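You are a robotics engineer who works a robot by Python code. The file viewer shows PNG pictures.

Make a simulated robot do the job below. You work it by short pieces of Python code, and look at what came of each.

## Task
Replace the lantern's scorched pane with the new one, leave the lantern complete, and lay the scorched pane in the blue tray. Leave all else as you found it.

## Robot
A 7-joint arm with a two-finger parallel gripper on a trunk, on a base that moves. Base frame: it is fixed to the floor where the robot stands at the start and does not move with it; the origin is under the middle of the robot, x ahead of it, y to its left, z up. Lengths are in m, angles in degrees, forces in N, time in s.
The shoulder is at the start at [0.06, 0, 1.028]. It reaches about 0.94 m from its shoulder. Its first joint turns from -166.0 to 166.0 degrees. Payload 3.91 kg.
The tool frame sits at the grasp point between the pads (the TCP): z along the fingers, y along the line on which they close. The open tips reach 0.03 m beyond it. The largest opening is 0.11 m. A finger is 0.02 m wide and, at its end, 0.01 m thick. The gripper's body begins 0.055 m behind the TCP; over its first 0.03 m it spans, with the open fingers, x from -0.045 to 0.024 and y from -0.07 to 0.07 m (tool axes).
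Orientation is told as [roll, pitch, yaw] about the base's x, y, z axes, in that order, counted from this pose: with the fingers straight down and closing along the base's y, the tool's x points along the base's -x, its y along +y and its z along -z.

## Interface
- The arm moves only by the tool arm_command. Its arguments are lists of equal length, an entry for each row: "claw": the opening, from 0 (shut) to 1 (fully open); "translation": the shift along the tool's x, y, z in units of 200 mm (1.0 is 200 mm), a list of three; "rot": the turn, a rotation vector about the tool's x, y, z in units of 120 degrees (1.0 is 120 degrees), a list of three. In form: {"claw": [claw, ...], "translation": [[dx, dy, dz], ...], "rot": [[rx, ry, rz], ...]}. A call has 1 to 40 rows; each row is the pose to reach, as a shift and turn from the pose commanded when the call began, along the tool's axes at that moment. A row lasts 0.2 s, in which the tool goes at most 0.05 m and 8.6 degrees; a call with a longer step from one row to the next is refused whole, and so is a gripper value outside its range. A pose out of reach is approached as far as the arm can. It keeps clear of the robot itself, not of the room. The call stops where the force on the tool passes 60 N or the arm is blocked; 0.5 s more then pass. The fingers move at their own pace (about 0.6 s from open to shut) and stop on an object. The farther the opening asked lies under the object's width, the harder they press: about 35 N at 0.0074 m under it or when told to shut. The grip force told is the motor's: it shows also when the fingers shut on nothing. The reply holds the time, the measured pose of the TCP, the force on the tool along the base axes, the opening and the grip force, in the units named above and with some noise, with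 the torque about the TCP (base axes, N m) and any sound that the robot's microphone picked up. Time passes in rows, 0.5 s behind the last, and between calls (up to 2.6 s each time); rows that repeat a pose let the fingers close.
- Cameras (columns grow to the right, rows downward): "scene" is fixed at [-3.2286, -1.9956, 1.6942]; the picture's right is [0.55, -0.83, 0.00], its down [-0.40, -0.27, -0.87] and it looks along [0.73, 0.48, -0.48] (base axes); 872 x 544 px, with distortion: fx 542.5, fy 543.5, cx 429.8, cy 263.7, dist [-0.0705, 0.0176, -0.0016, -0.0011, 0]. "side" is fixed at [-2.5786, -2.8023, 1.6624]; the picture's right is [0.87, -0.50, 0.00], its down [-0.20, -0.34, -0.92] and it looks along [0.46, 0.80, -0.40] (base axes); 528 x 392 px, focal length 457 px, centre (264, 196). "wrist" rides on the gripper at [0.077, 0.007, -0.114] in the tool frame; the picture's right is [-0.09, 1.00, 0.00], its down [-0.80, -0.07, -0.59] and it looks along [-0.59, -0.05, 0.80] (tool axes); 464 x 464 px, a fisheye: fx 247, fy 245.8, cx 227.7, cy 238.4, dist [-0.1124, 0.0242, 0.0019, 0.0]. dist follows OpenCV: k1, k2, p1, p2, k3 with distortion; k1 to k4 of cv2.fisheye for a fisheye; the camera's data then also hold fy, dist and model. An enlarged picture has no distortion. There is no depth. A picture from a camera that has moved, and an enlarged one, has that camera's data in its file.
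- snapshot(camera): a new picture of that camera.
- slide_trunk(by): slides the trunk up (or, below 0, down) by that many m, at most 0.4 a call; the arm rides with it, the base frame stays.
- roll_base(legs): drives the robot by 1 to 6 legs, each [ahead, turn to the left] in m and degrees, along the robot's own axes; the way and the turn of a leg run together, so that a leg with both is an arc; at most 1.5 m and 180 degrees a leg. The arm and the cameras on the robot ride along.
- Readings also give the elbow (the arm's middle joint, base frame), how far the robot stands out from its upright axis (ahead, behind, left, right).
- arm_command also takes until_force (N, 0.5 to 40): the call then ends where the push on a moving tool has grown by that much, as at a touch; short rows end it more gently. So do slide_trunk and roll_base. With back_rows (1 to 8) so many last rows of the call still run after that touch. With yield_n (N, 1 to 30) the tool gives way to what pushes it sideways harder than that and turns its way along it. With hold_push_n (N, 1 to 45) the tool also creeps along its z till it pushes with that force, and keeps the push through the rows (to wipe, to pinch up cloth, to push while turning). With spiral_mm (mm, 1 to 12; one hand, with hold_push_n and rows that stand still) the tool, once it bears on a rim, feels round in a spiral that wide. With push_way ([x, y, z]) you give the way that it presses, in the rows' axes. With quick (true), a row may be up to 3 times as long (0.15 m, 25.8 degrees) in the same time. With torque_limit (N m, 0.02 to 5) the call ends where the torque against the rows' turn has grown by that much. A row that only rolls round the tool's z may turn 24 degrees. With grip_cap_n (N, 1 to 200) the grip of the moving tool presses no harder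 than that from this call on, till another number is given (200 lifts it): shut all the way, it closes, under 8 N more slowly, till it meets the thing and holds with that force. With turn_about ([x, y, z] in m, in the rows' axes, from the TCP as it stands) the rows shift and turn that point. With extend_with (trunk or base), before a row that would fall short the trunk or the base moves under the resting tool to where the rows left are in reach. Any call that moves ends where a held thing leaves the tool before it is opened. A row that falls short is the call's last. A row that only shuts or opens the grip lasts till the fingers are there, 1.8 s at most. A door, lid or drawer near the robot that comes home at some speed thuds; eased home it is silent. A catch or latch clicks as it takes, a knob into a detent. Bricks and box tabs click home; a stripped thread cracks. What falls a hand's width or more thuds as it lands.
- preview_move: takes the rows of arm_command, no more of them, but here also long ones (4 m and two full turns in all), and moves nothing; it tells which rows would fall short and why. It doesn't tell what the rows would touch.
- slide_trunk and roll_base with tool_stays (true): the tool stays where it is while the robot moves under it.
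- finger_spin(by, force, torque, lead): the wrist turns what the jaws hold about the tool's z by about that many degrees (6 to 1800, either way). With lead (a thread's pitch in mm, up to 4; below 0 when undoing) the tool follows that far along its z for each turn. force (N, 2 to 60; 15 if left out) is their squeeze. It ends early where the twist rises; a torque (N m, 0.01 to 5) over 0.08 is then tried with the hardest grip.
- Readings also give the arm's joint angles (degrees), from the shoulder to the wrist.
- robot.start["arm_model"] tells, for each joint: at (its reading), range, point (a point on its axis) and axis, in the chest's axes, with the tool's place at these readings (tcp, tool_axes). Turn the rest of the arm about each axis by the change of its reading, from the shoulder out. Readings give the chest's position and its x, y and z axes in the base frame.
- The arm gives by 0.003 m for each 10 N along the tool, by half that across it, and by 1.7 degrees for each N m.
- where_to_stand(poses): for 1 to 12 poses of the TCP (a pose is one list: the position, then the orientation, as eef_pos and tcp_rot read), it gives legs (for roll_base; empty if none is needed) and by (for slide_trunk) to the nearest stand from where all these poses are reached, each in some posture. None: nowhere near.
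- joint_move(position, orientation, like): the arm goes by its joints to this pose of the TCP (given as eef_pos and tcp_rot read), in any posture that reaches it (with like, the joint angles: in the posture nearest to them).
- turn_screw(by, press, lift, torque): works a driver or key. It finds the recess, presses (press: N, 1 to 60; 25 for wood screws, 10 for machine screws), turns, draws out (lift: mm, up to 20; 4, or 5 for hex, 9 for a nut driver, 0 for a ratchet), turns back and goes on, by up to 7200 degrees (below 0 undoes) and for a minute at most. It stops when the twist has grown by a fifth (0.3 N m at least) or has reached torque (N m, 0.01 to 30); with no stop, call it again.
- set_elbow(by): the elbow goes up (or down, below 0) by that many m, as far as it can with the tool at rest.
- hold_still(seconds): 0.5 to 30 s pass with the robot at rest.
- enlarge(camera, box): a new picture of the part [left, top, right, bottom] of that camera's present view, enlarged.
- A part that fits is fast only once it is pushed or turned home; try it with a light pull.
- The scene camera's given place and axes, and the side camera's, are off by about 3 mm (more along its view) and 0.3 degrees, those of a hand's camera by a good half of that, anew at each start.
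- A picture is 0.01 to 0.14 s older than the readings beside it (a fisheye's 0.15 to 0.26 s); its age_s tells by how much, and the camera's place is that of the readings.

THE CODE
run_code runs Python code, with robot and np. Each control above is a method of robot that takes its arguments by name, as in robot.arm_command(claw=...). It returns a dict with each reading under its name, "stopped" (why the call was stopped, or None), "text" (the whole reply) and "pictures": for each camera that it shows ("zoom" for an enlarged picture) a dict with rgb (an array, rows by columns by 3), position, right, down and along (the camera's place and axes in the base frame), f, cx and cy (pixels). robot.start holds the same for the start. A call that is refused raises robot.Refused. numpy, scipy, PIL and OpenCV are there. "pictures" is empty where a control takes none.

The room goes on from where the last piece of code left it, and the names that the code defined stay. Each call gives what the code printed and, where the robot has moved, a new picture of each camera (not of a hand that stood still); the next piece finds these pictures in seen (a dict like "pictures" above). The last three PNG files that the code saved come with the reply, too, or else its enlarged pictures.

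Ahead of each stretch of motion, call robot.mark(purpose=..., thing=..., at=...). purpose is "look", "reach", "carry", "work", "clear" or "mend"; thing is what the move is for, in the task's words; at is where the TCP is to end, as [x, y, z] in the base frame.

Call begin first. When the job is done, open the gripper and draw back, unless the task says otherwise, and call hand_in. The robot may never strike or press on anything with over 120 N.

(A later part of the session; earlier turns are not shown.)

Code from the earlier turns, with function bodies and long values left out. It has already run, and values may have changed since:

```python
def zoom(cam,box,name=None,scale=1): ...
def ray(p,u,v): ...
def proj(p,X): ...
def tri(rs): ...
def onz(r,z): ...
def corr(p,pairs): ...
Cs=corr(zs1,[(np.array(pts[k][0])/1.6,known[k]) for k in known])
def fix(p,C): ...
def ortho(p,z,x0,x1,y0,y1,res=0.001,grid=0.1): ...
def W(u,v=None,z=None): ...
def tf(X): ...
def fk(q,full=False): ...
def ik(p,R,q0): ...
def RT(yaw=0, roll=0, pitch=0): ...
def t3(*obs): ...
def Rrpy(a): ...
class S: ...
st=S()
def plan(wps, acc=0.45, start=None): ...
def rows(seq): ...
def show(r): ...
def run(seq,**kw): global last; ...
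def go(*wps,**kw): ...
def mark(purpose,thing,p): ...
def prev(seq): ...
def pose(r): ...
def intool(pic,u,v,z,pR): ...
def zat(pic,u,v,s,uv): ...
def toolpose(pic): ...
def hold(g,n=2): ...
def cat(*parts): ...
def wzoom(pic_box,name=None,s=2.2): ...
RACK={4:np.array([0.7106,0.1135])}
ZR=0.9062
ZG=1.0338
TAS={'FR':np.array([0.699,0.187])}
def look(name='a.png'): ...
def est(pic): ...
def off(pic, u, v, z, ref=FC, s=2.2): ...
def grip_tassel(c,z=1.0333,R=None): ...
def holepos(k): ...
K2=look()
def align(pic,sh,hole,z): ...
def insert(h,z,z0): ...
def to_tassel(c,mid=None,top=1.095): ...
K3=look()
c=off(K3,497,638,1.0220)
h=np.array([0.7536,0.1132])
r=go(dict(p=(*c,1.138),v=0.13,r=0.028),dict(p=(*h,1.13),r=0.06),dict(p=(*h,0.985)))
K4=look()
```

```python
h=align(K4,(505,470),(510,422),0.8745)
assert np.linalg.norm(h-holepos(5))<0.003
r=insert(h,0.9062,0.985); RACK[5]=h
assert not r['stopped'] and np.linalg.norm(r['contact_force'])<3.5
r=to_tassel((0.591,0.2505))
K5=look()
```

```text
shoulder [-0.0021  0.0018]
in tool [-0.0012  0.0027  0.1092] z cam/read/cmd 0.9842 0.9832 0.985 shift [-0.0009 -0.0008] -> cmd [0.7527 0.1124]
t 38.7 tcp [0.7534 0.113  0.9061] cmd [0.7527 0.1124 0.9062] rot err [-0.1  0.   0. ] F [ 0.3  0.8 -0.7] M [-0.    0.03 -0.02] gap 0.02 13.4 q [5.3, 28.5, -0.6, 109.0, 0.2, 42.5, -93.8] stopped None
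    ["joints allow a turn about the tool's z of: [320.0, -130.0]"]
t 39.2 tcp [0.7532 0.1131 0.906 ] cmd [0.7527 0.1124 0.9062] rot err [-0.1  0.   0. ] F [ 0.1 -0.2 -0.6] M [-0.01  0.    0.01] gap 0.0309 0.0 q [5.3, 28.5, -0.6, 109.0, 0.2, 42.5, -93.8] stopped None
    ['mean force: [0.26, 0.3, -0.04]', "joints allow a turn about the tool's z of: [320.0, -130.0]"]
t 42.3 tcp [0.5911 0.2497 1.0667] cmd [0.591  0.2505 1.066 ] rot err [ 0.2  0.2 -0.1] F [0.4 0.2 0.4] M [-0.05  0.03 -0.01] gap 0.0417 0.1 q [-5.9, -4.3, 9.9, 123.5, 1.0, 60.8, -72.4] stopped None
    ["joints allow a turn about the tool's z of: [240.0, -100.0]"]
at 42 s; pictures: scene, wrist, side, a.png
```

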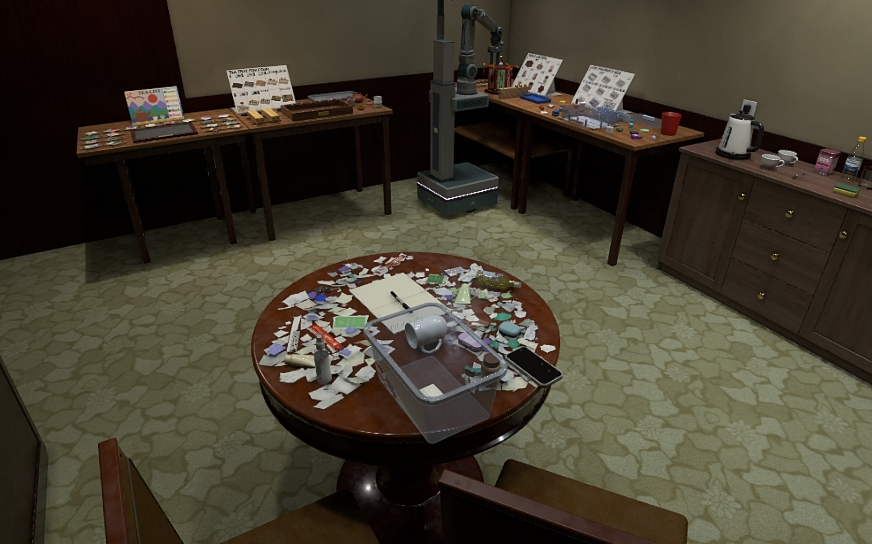

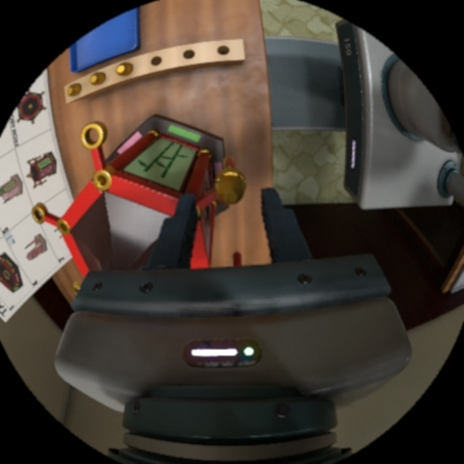

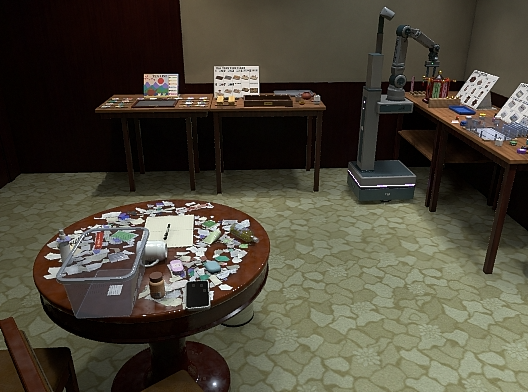

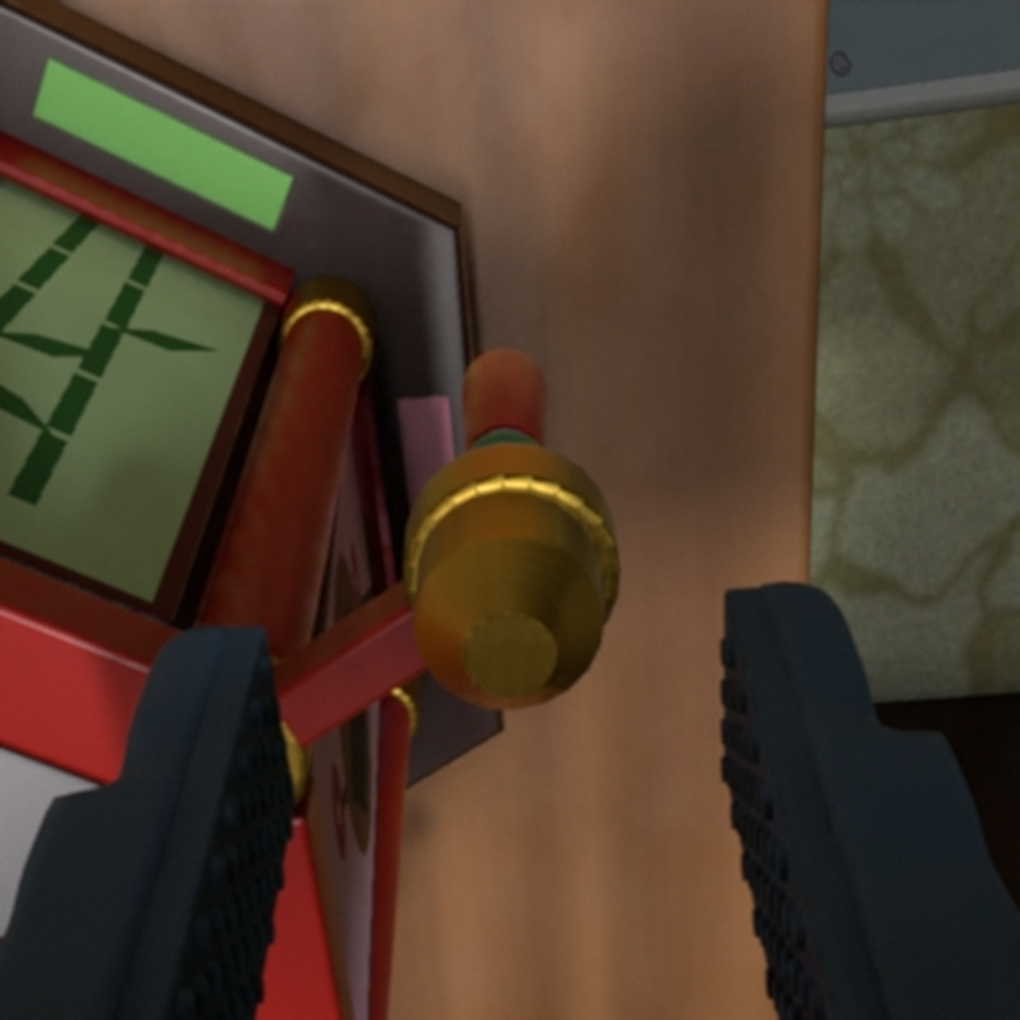

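```python
c=off(K5,510,655,1.0220); TAS['FL']=c
h=np.array([0.5855,0.1138])
prev(plan([dict(p=(*c,1.138)),dict(p=(*h,1.13),r=0.06),dict(p=(*h,0.906))]))
r=grip_tassel(c,1.0338)
assert 0.019<r['finger_gap']<0.0215
mark('carry','lantern tassel',(*h,ZR))
r=go(dict(p=(*c,1.138),v=0.13,r=0.028),dict(p=(*h,1.125),r=0.06),dict(p=(*h,0.985)))
K6=look()
```

```text
in tool [-0.0029  0.0019  0.0437] z cam/read/cmd 1.0647 1.0667 1.066 shift [-0.0008  0.0014] -> cmd [0.5902 0.2519]
13 every row is in reach
t 44.0 tcp [0.589  0.2521 1.0346] cmd [0.5902 0.2519 1.0338] rot err [ 0.2  0.3 -0.2] F [-0.5 -0.4  0.2] M [-0.   -0.04  0.03] gap 0.0201 13.4 q [-6.3, -1.8, 10.3, 126.8, 0.6, 55.3, -71.4] stopped None
    ['mean force: [-0.13, -0.15, 0.25]', "joints allow a turn about the tool's z of: [240.0, -100.0]"]
t 47.0 tcp [0.5861 0.1143 0.984 ] cmd [0.5855 0.1138 0.985 ] rot err [-0.1  0.  -0.2] F [ 0.3 -0.4 -0.6] M [0.   0.01 0.03] gap 0.0201 13.5 q [2.2, -0.3, -5.4, 134.7, 0.0, 45.7, -95.4] stopped None
    ["joints allow a turn about the tool's z of: [260.0, -70.0]"]
at 47 s; pictures: scene, wrist, side, a.png
```

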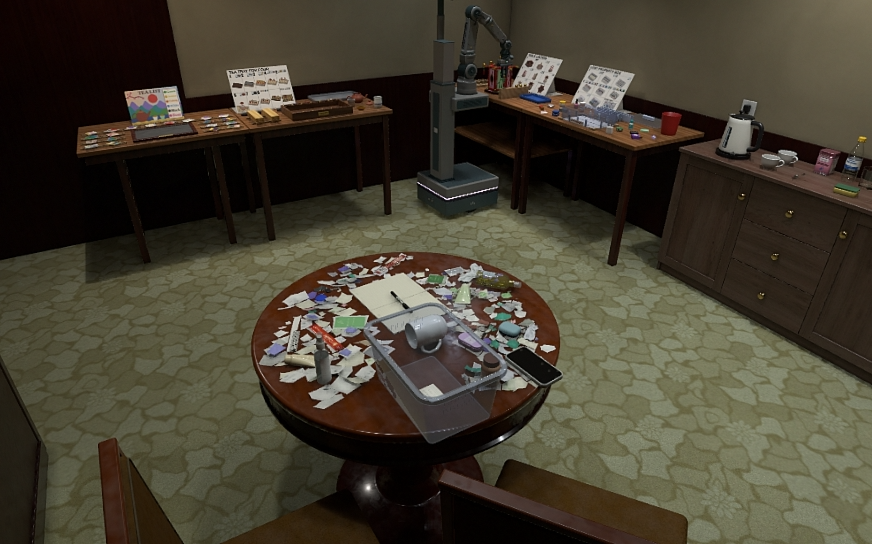

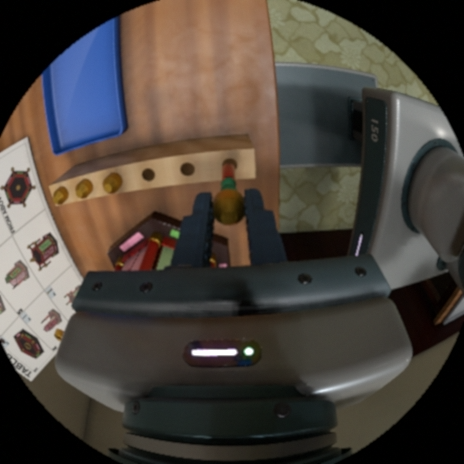

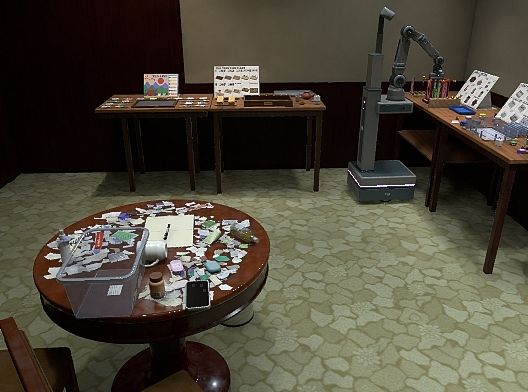

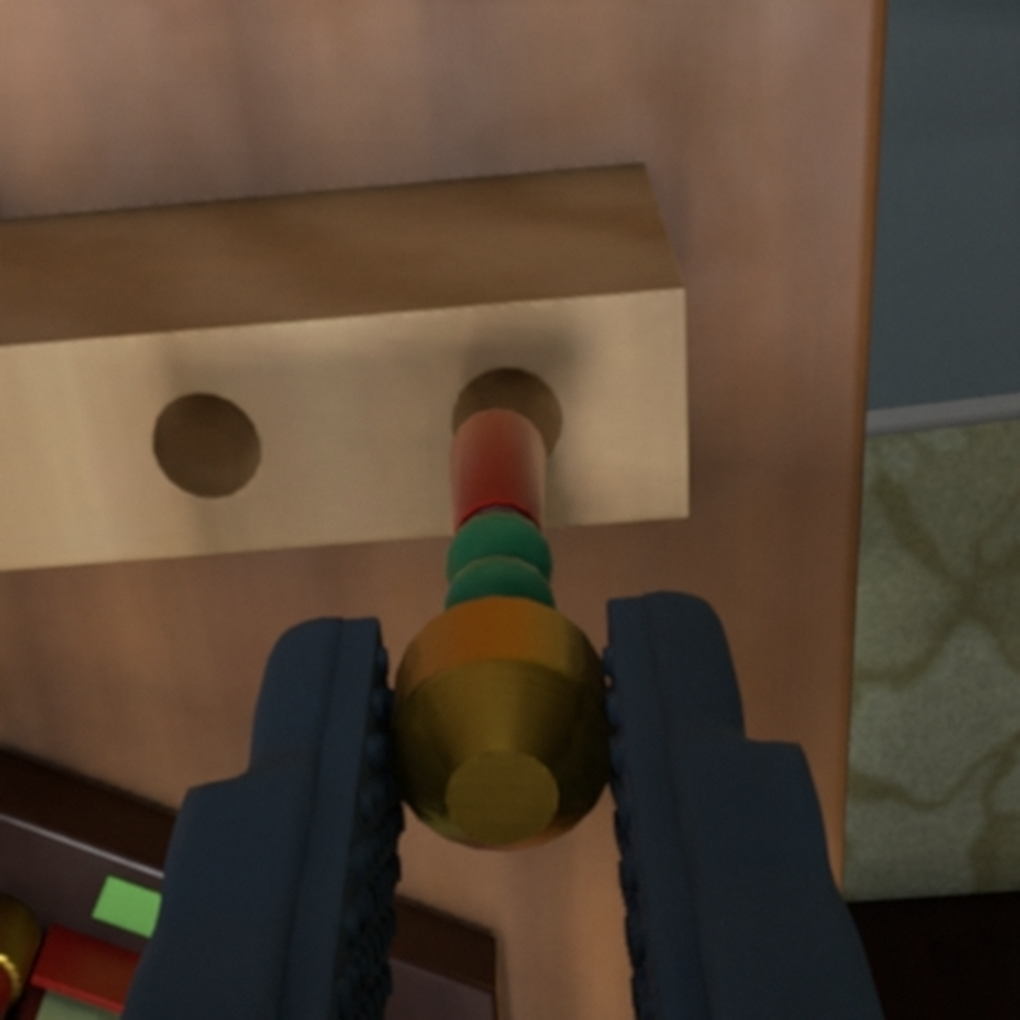

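```python
h=align(K6,(499,456),(507,420),0.8745)
assert np.linalg.norm(h-holepos(1))<0.003
r=insert(h,0.9066,0.985); RACK[1]=h
assert not r['stopped'] and np.linalg.norm(r['contact_force'])<3.5
r=to_tassel((0.5915,0.378))
K7=look()
```

```text
shoulder [-0.0002  0.0012]
in tool [-0.0012  0.0023  0.1099] z cam/read/cmd 0.9848 0.984 0.985 shift [-0.0011  0.001 ] -> cmd [0.5844 0.1148]
t 48.9 tcp [0.5844 0.1147 0.908 ] cmd [0.5844 0.1148 0.9066] rot err [-0.1 -0.1 -0.2] F [-0.   0.1  0.3] M [ 0.    0.01 -0.03] gap 0.0201 14.2 q [2.7, 9.9, -5.0, 140.0, 1.8, 30.2, -96.9] stopped None
    ["joints allow a turn about the tool's z of: [330.0, -80.0]"]
t 49.4 tcp [0.5845 0.1148 0.9079] cmd [0.5844 0.1148 0.9066] rot err [-0.1  0.  -0.2] F [-0.8  0.2  0. ] M [ 0.01 -0.02  0.  ] gap 0.0306 0.1 q [2.7, 9.9, -5.0, 140.0, 1.8, 30.2, -96.9] stopped None
    ['mean force: [-0.12, 0.04, -0.09]', "joints allow a turn about the tool's z of: [330.0, -80.0]"]
t 52.7 tcp [0.5903 0.3776 1.0683] cmd [0.5915 0.378  1.066 ] rot err [-0.2 -0.1 -0.1] F [-0.   0.7  0.5] M [-0.04  0.    0.04] gap 0.0422 0.0 q [-16.4, 4.8, 19.1, 113.5, -1.9, 62.1, -51.6] stopped None
    ["joints allow a turn about the tool's z of: [220.0, -120.0]"]
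at 53 s; pictures: scene, wrist, side, a.png
```

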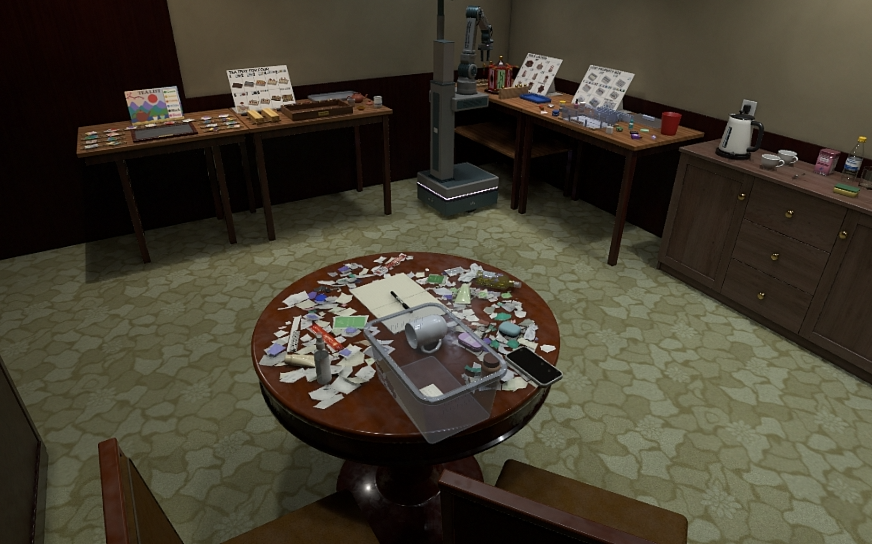

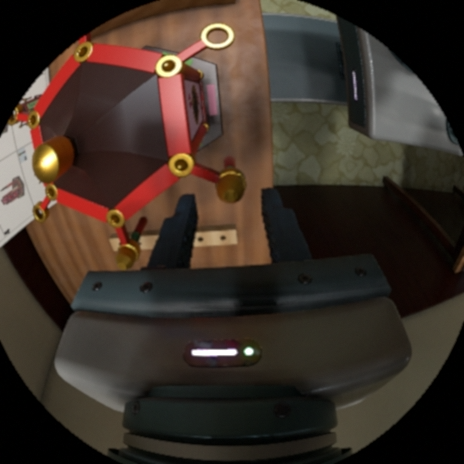

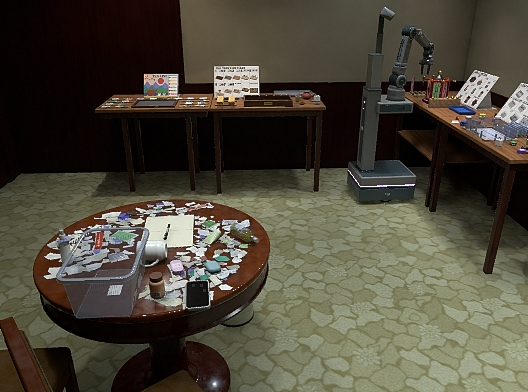

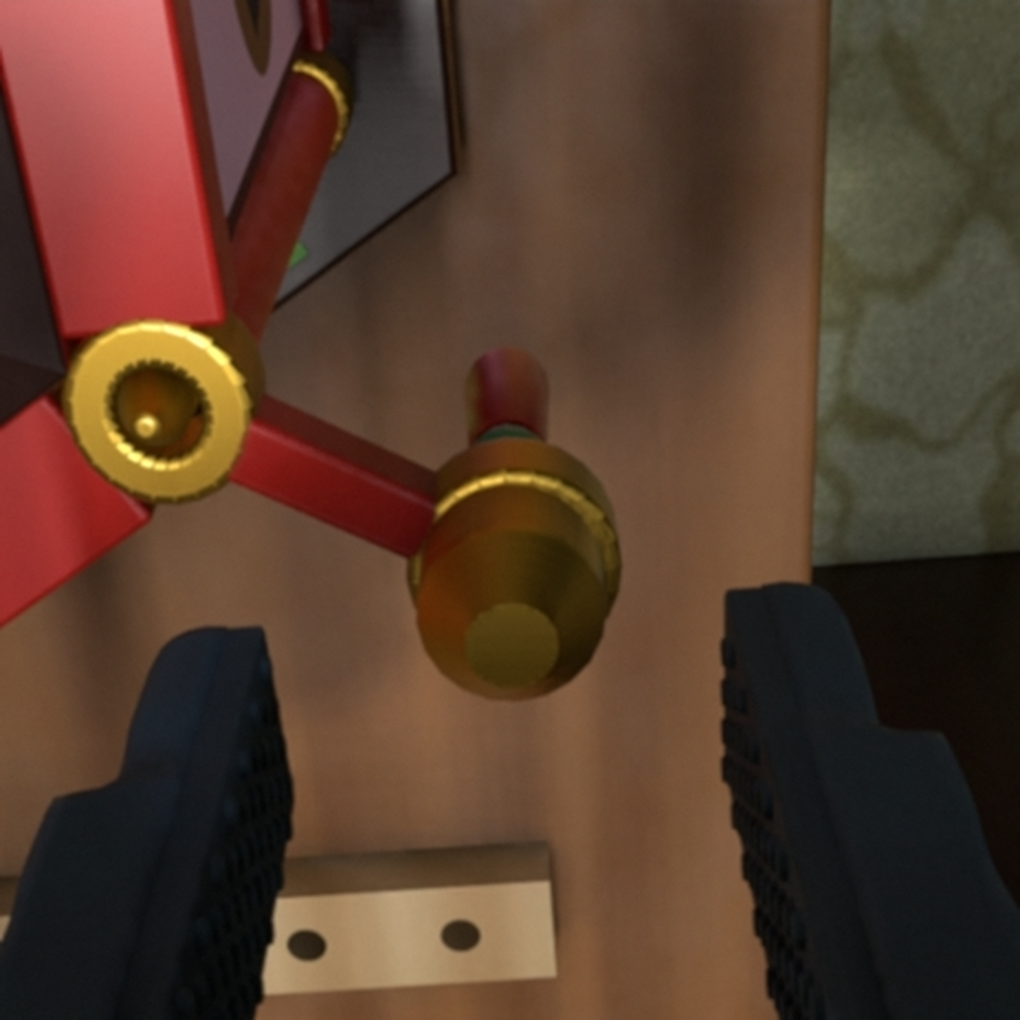

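```python
K7b=wzoom([0,10,270,280])
c=off(K7,512,645,1.0220); TAS['L']=c
h=np.array([0.6265,0.1138])
r=grip_tassel(c,1.0333)
assert 0.019<r['finger_gap']<0.0215
mark('carry','lantern tassel',(*h,ZR))
r=go(dict(p=(*c,1.138),v=0.13,r=0.028),dict(p=(*h,1.13),r=0.06),dict(p=(*h,0.985)))
K8=look()
```

```text
in tool [-0.0029  0.0021  0.046 ] z cam/read/cmd 1.0676 1.0683 1.066 shift [-0.0011  0.0014] -> cmd [0.5904 0.3794]
t 54.3 tcp [0.5899 0.3799 1.0343] cmd [0.5904 0.3794 1.0333] rot err [-0.1 -0.1  0.1] F [1.7 0.4 0.5] M [ 0.    0.04 -0.01] gap 0.0199 13.5 q [-16.9, 6.9, 19.3, 117.0, -2.7, 56.5, -50.4] stopped None
    ['mean force: [-0.34, 0.25, 0.67]', "joints allow a turn about the tool's z of: [220.0, -120.0]"]
t 57.9 tcp [0.6267 0.1145 0.986 ] cmd [0.6265 0.1138 0.985 ] rot err [-0.1 -0.1  0.1] F [-0.6 -0.2 -1.7] M [0.03 0.   0.  ] gap 0.0199 13.3 q [2.8, 5.1, -4.3, 128.2, 0.6, 46.7, -95.4] stopped None
    ["joints allow a turn about the tool's z of: [270.0, -80.0]"]
at 58 s; pictures: scene, wrist, side, a.png
```

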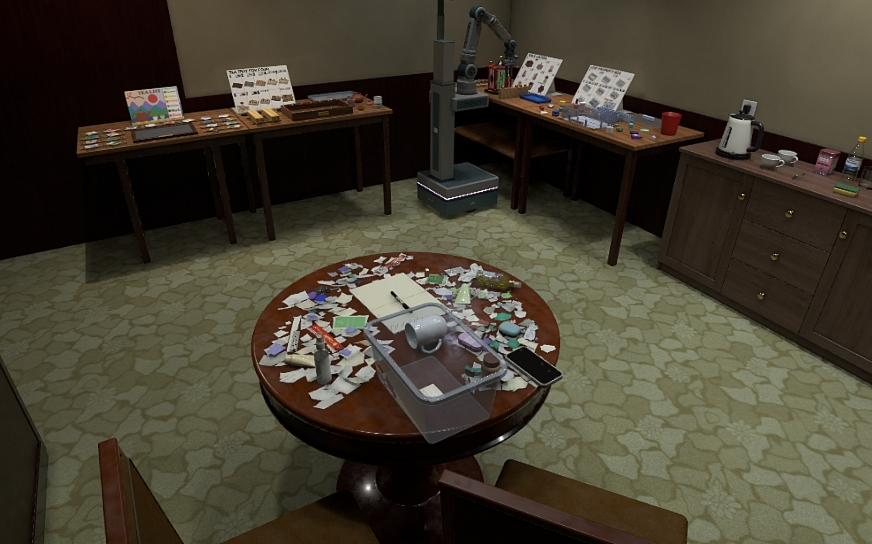

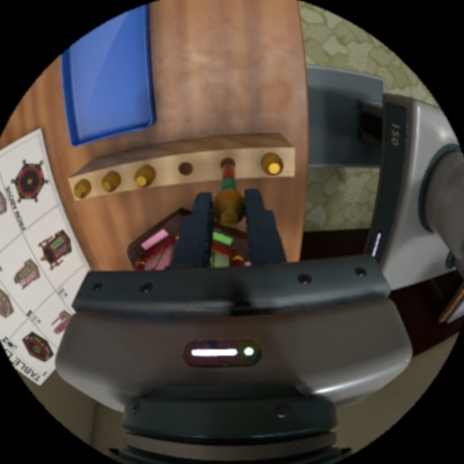

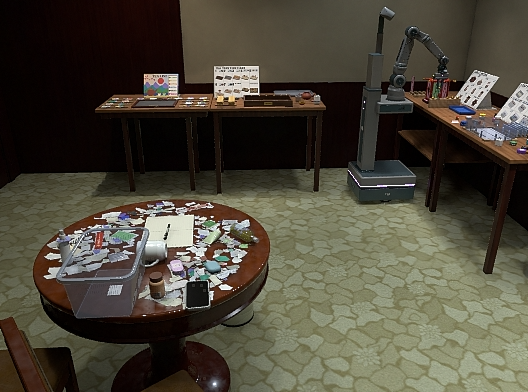

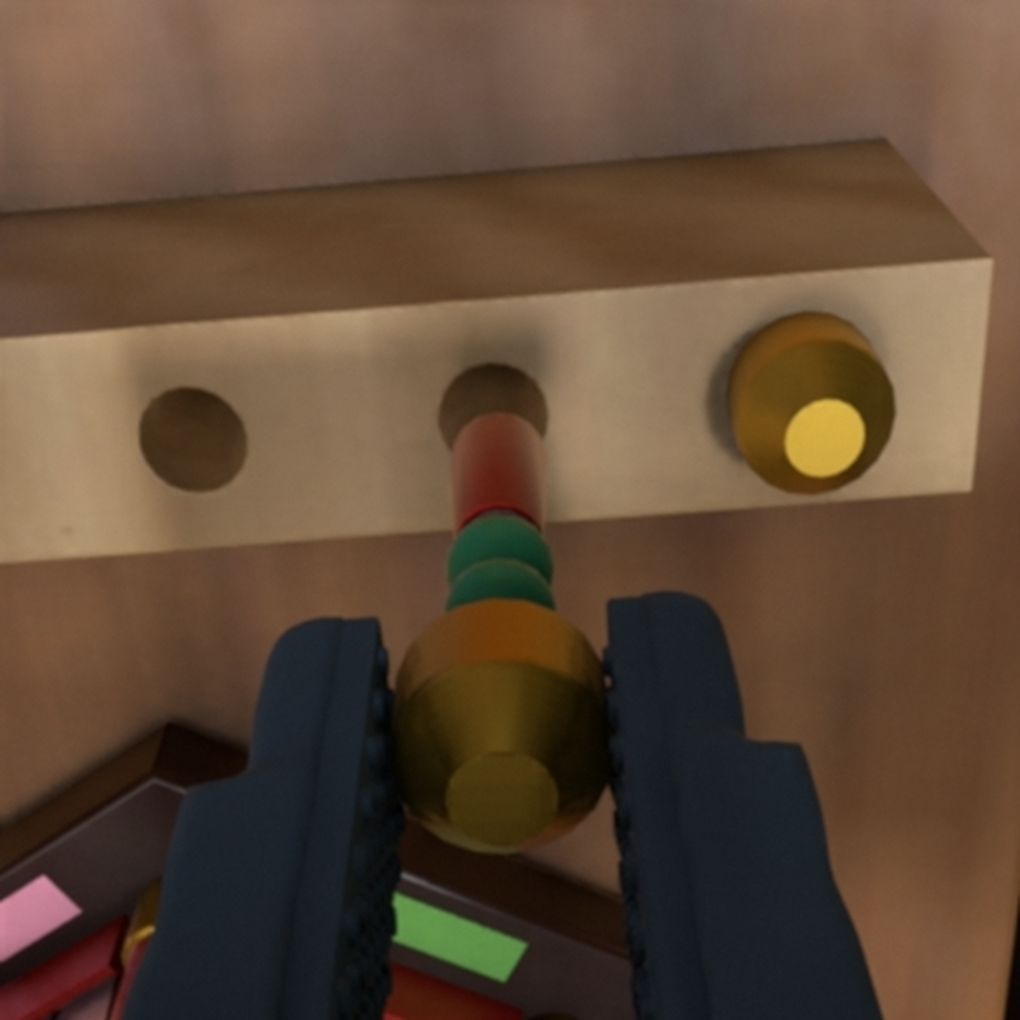

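```python
h=align(K8,(499,460),(494,415),0.8745)
assert np.linalg.norm(h-holepos(2))<0.003
r=insert(h,0.9058,0.985); RACK[2]=h
assert not r['stopped'] and np.linalg.norm(r['contact_force'])<3.5
r=to_tassel((0.7012,0.441),top=1.138)
K9=look()
```

```text
shoulder [-0.0007  0.0012]
in tool [-0.0006  0.0006  0.1106] z cam/read/cmd 0.9841 0.986 0.985 shift [ 0.0006 -0.0001] -> cmd [0.6271 0.1137]
t 59.9 tcp [0.6269 0.113  0.9057] cmd [0.6271 0.1137 0.9058] rot err [-0.1 -0.1  0.1] F [-0.7  0.3  0.3] M [-0.01 -0.   -0.01] gap 0.0199 13.6 q [3.6, 14.7, -3.7, 132.7, 1.8, 32.5, -96.6] stopped None
    ["joints allow a turn about the tool's z of: [330.0, -140.0]"]
t 60.5 tcp [0.6268 0.113  0.9056] cmd [0.6271 0.1137 0.9058] rot err [-0.1 -0.1  0.1] F [0.9 1.  0.3] M [-0.02 -0.01  0.01] gap 0.0308 0.0 q [3.5, 14.8, -3.7, 132.7, 1.8, 32.5, -96.5] stopped None
    ['mean force: [-0.16, 0.11, 0.2]', "joints allow a turn about the tool's z of: [330.0, -140.0]"]
t 64.8 tcp [0.7014 0.4411 1.0674] cmd [0.7012 0.441  1.066 ] rot err [ 0.1 -0.  -0.1] F [ 0.4 -0.6  0.4] M [0. 0. 0.] gap 0.0408 0.1 q [-21.6, 22.9, 15.1, 89.2, -6.1, 68.6, -50.1] stopped None
    ["joints allow a turn about the tool's z of: [240.0, -160.0]"]
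at 65 s; pictures: scene, wrist, side, a.png
```

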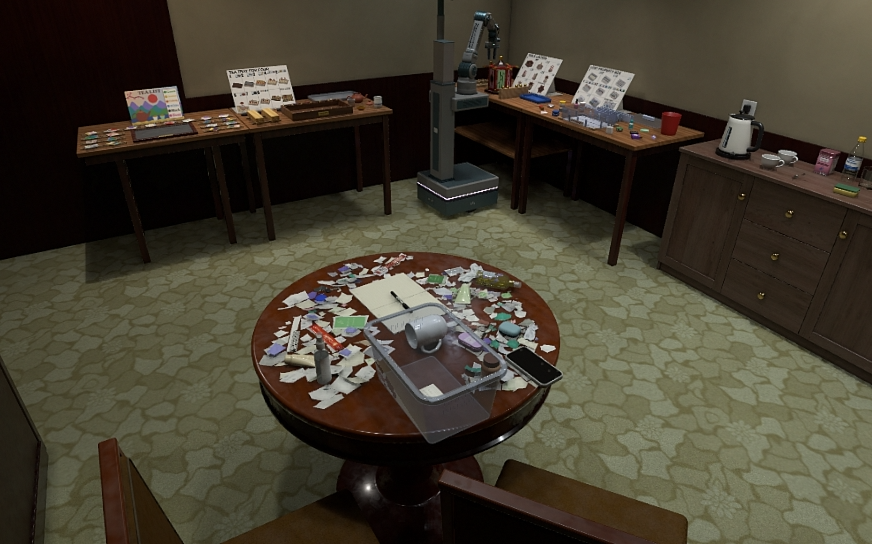

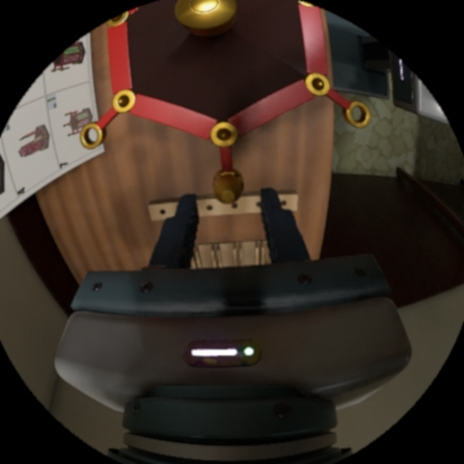

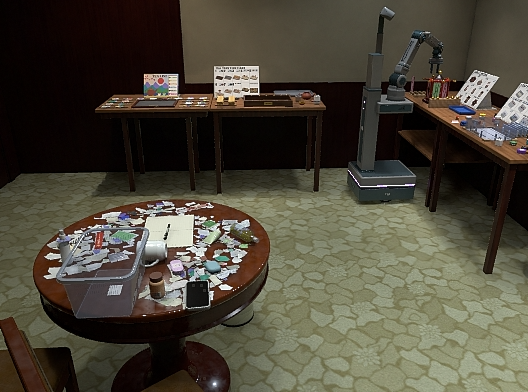

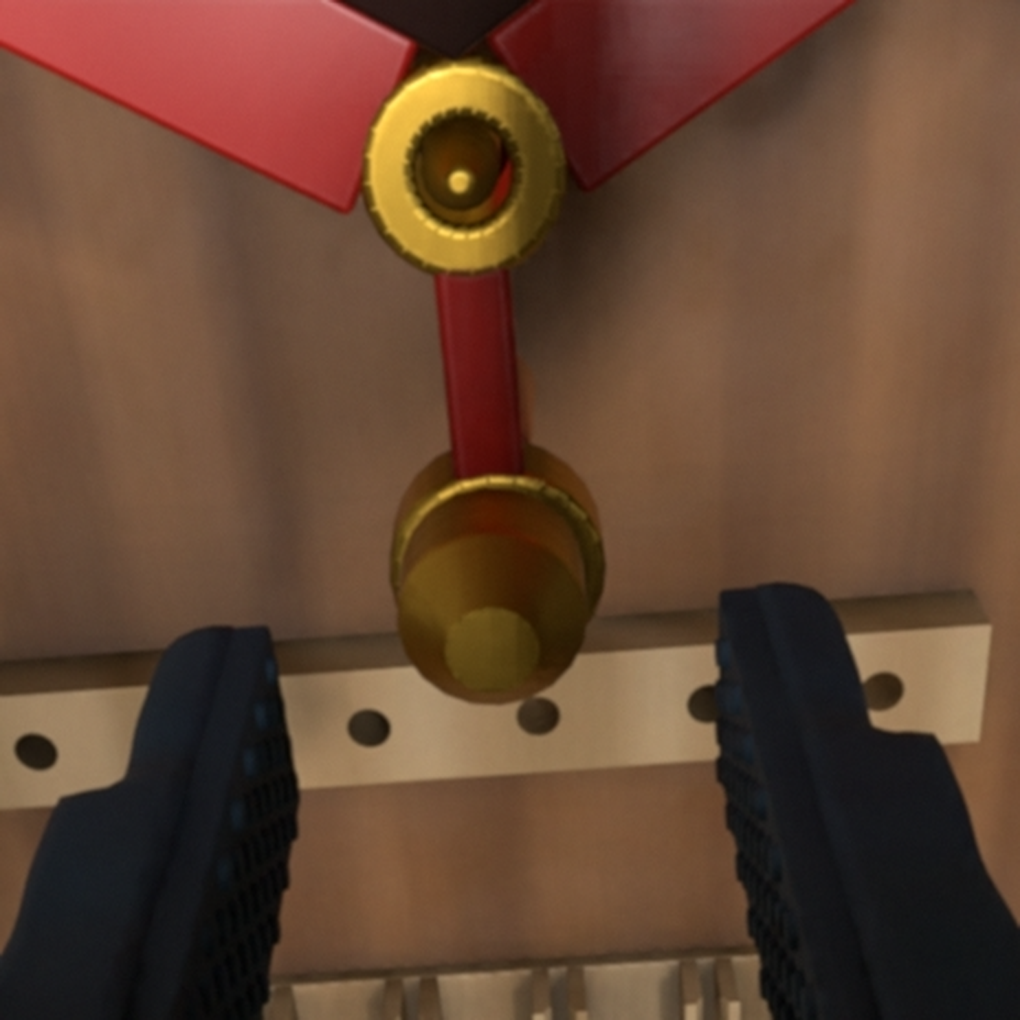

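```python
K9b=wzoom([70,0,390,170])
c=off(K9,492,649,1.0220); TAS['BL']=c
h=np.array([0.6687,0.1133])
r=grip_tassel(c,1.0333)
assert 0.019<r['finger_gap']<0.0215
mark('carry','lantern tassel',(*h,ZR))
r=go(dict(p=(*c,1.11),v=0.13,r=0),dict(p=(*c,1.205),r=0.09),dict(p=(*h,1.205),r=0.11),dict(p=(*h,0.985)))
K10=look()
```

```text
in tool [-0.0023  0.0001  0.0443] z cam/read/cmd 1.0653 1.0674 1.066 shift [0.001  0.0008] -> cmd [0.7022 0.4418]
t 66.4 tcp [0.7029 0.4423 1.0341] cmd [0.7022 0.4418 1.0333] rot err [ 0.1 -0.  -0.1] F [-0.8  0.4  0.2] M [0.02 0.01 0.04] gap 0.0196 13.7 q [-23.3, 24.5, 12.8, 91.9, -5.8, 64.2, -50.4] stopped None
    ['mean force: [0.27, -0.01, 0.39]', "joints allow a turn about the tool's z of: [270.0, -160.0]"]
t 70.8 tcp [0.6706 0.1139 0.9852] cmd [0.6687 0.1133 0.985 ] rot err [ 0.1 -0.  -0.1] F [-0.9 -0.6  0.2] M [ 0.   -0.02  0.01] gap 0.0196 14.0 q [4.6, 10.8, -2.0, 120.8, 0.7, 48.4, -94.9] stopped None
    ["joints allow a turn about the tool's z of: [330.0, -80.0]"]
at 71 s; pictures: scene, wrist, side, a.png
```

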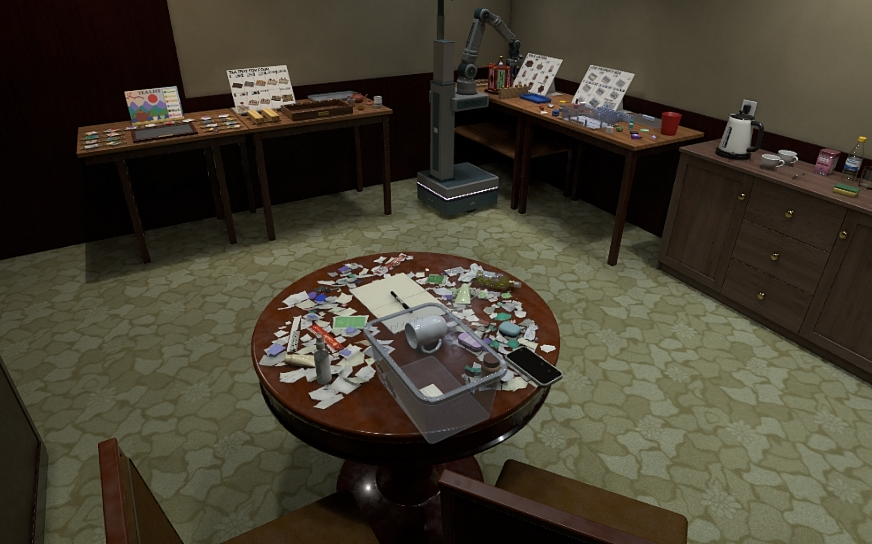

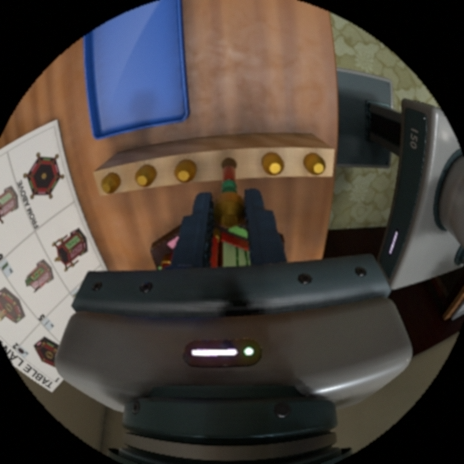

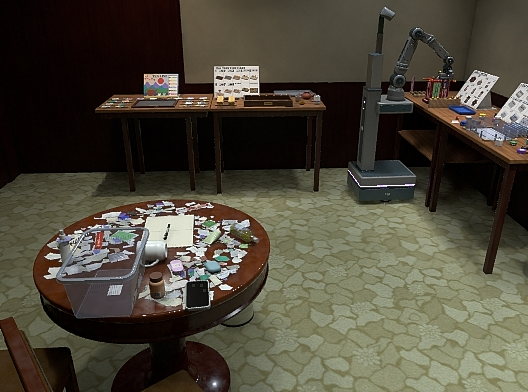

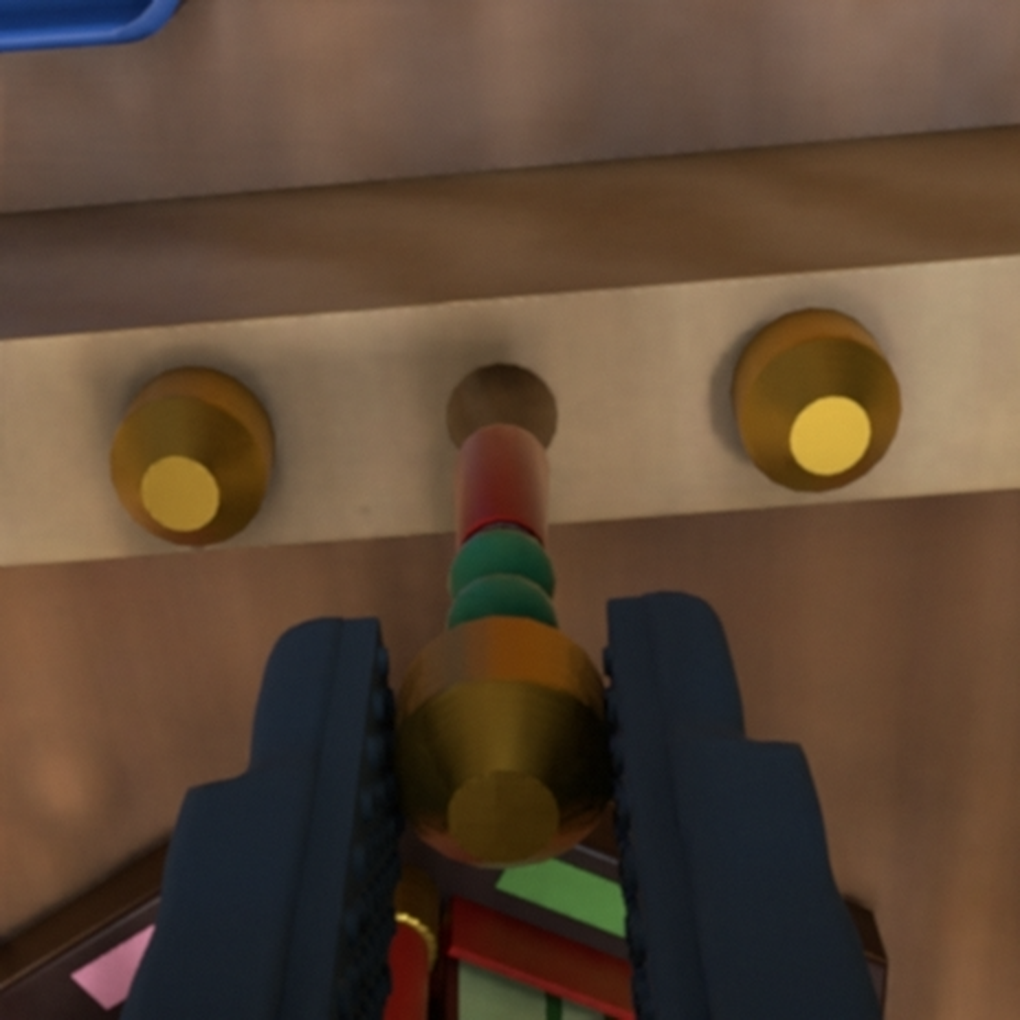

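```python
h=align(K10,(502,471),(501,416),0.8745)
assert np.linalg.norm(h-holepos(3))<0.003
r=insert(h,0.9060,0.985); RACK[3]=h
assert not r['stopped'] and np.linalg.norm(r['contact_force'])<3.5
mark('clear','lantern tassel',(*h,0.95)); run(hold(0.031,1))
KN=np.array([0.7008,0.3145]); mark('reach','lantern roof',(*KN,1.079))
r=go(dict(p=(*h,1.14),r=0.09),dict(p=(*KN,1.145),g=0.055,r=0.025),dict(p=(*KN,1.12),v=0.12))
K11=look(); K11b=wzoom([90,20,370,280],'b.png',2.4)
```

```text
shoulder [-0.0022  0.0014]
in tool [-0.0006  0.0015  0.1099] z cam/read/cmd 0.9836 0.9852 0.985 shift [-0.0001 -0.0016] -> cmd [0.6686 0.1117]
t 72.6 tcp [0.6692 0.1117 0.9065] cmd [0.6686 0.1117 0.906 ] rot err [ 0.1 -0.  -0.1] F [ 0.4  0.2 -0.8] M [ 0.02 -0.01  0.  ] gap 0.0196 14.0 q [5.4, 19.1, -1.6, 125.2, 1.1, 35.6, -95.6] stopped None
    ["joints allow a turn about the tool's z of: [330.0, -140.0]"]
t 73.2 tcp [0.6694 0.1118 0.9062] cmd [0.6686 0.1117 0.906 ] rot err [ 0.1 -0.  -0.1] F [-0.3 -0.6  0.3] M [-0.    0.03  0.02] gap 0.0308 0.0 q [5.3, 19.2, -1.6, 125.2, 1.1, 35.6, -95.6] stopped None
    ['mean force: [-0.17, 0.06, 0.0]', "joints allow a turn about the tool's z of: [330.0, -140.0]"]
t 76.7 tcp [0.7003 0.3154 1.12  ] cmd [0.7008 0.3145 1.12  ] rot err [-0.  -0.3 -0.2] F [-0.6  0.  -0.1] M [0.03 0.04 0.01] gap 0.0549 0.0 q [-10.6, 11.5, 11.0, 95.7, -2.3, 72.7, -65.7] stopped None
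    ["joints allow a turn about the tool's z of: [240.0, -110.0]"]
at 77 s; pictures: scene, wrist, side, a.png, b.png
```

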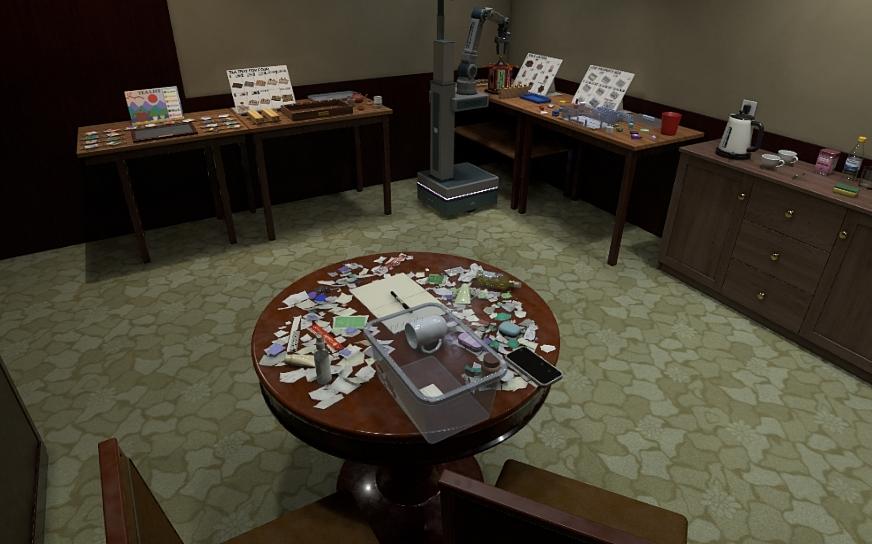

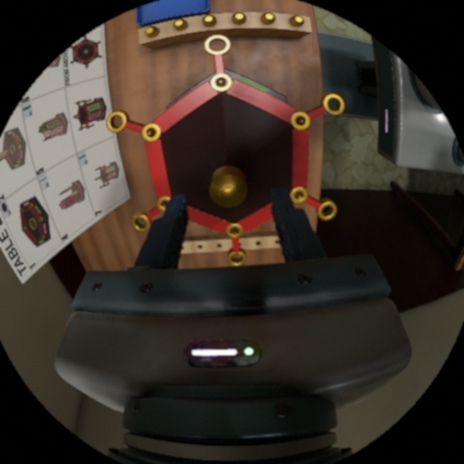

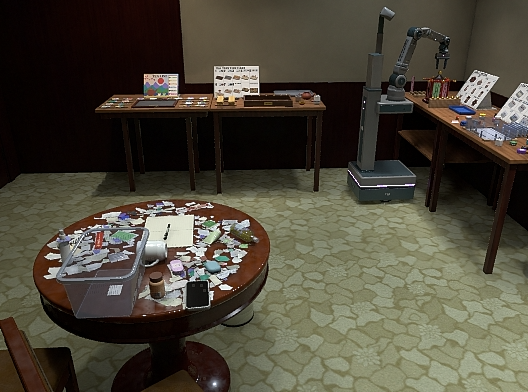

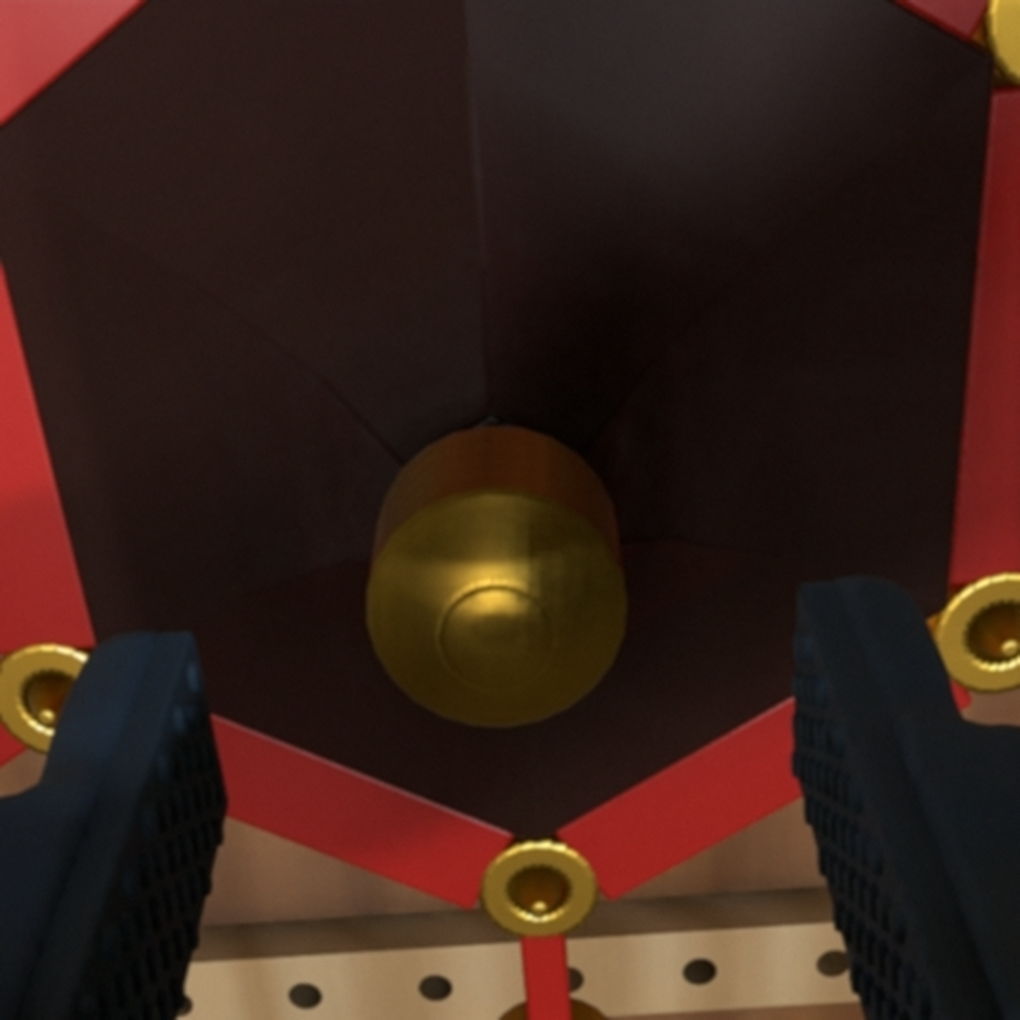

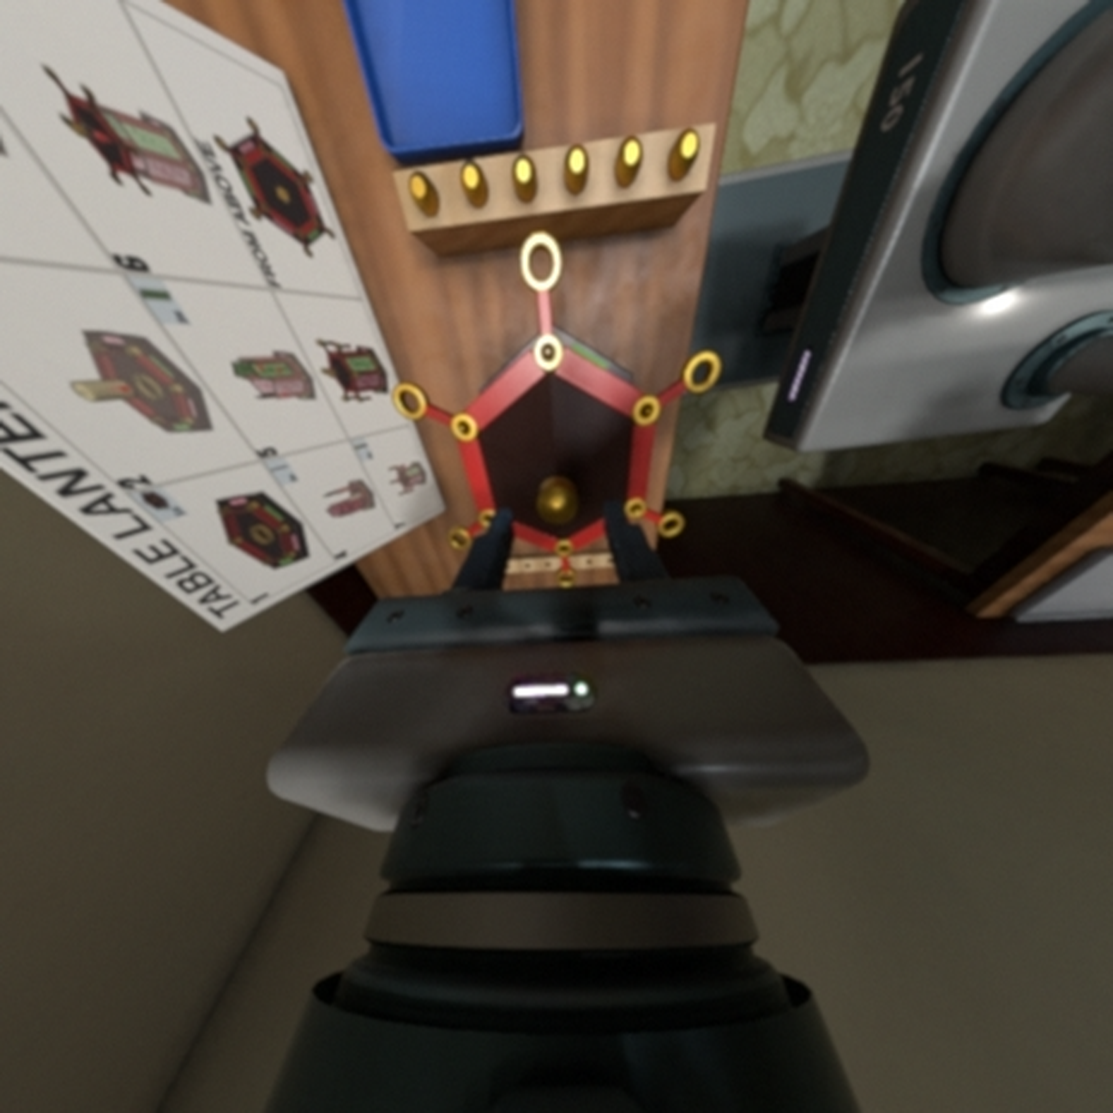

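```python
c=off(K11,497,607,1.0707); off(K11,497,637,1.0765)
assert np.linalg.norm(c-KN)<0.002
KN=c; ZK=1.080
r=run(cat([dict(p=(*KN,1.10),v=0.1,r=0.008),dict(p=(*KN,ZK),g=0.042,v=0.1)],('g',0.0225,3)))
RG0=look('a.png'); RG0w=robot.snapshot(camera='wrist')['pictures']['wrist']; RG0b=wzoom([130,30,330,150]); RG0l=wzoom([100,100,200,240]); RG0r=wzoom([270,90,380,230])
SR0=fix(zoom('scene',[488,56,516,76]),Cs)
mark('carry','lantern roof',(0.575,-0.06,0.888))
r=go(dict(p=(*KN,ZK+0.030),v=0.025),until_force=8)
SR1=fix(zoom('scene',[488,56,516,76],'b.png',1.6),Cs); RG1=look('a.png')
```

```text
in tool [-0.0003  0.0008  0.05  ] z cam/read/cmd 1.1215 1.12 1.12 shift [ 0.0003 -0.0012] -> cmd [0.7011 0.3133]
in tool [-0.001   0.0007  0.0442] z cam/read/cmd 1.1215 1.12 1.12 shift [ 0.0004 -0.0005] -> cmd [0.7012 0.314 ]
t 78.8 tcp [0.7013 0.3129 1.0809] cmd [0.7011 0.3133 1.08  ] rot err [ 0.2 -0.1 -0.3] F [-0.3  0.6 -0.1] M [ 0.    0.01 -0.01] gap 0.0275 21.0 q [-10.3, 13.0, 10.9, 100.5, -2.4, 66.6, -65.9] stopped None
    ['mean force: [0.04, -0.15, 0.7]', "joints allow a turn about the tool's z of: [250.0, -110.0]"]
t 80.7 tcp [0.7003 0.3125 1.11  ] cmd [0.7011 0.3133 1.11  ] rot err [ 0.2 -0.1 -0.3] F [-0.6  0.7 -3.1] M [ 0.   -0.03 -0.01] gap 0.0275 20.9 q [-10.2, 11.8, 11.0, 97.0, -2.2, 71.2, -66.1] stopped None
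    ["joints allow a turn about the tool's z of: [240.0, -110.0]"]
at 81 s; pictures: scene, wrist, side, b.png, a.png
```

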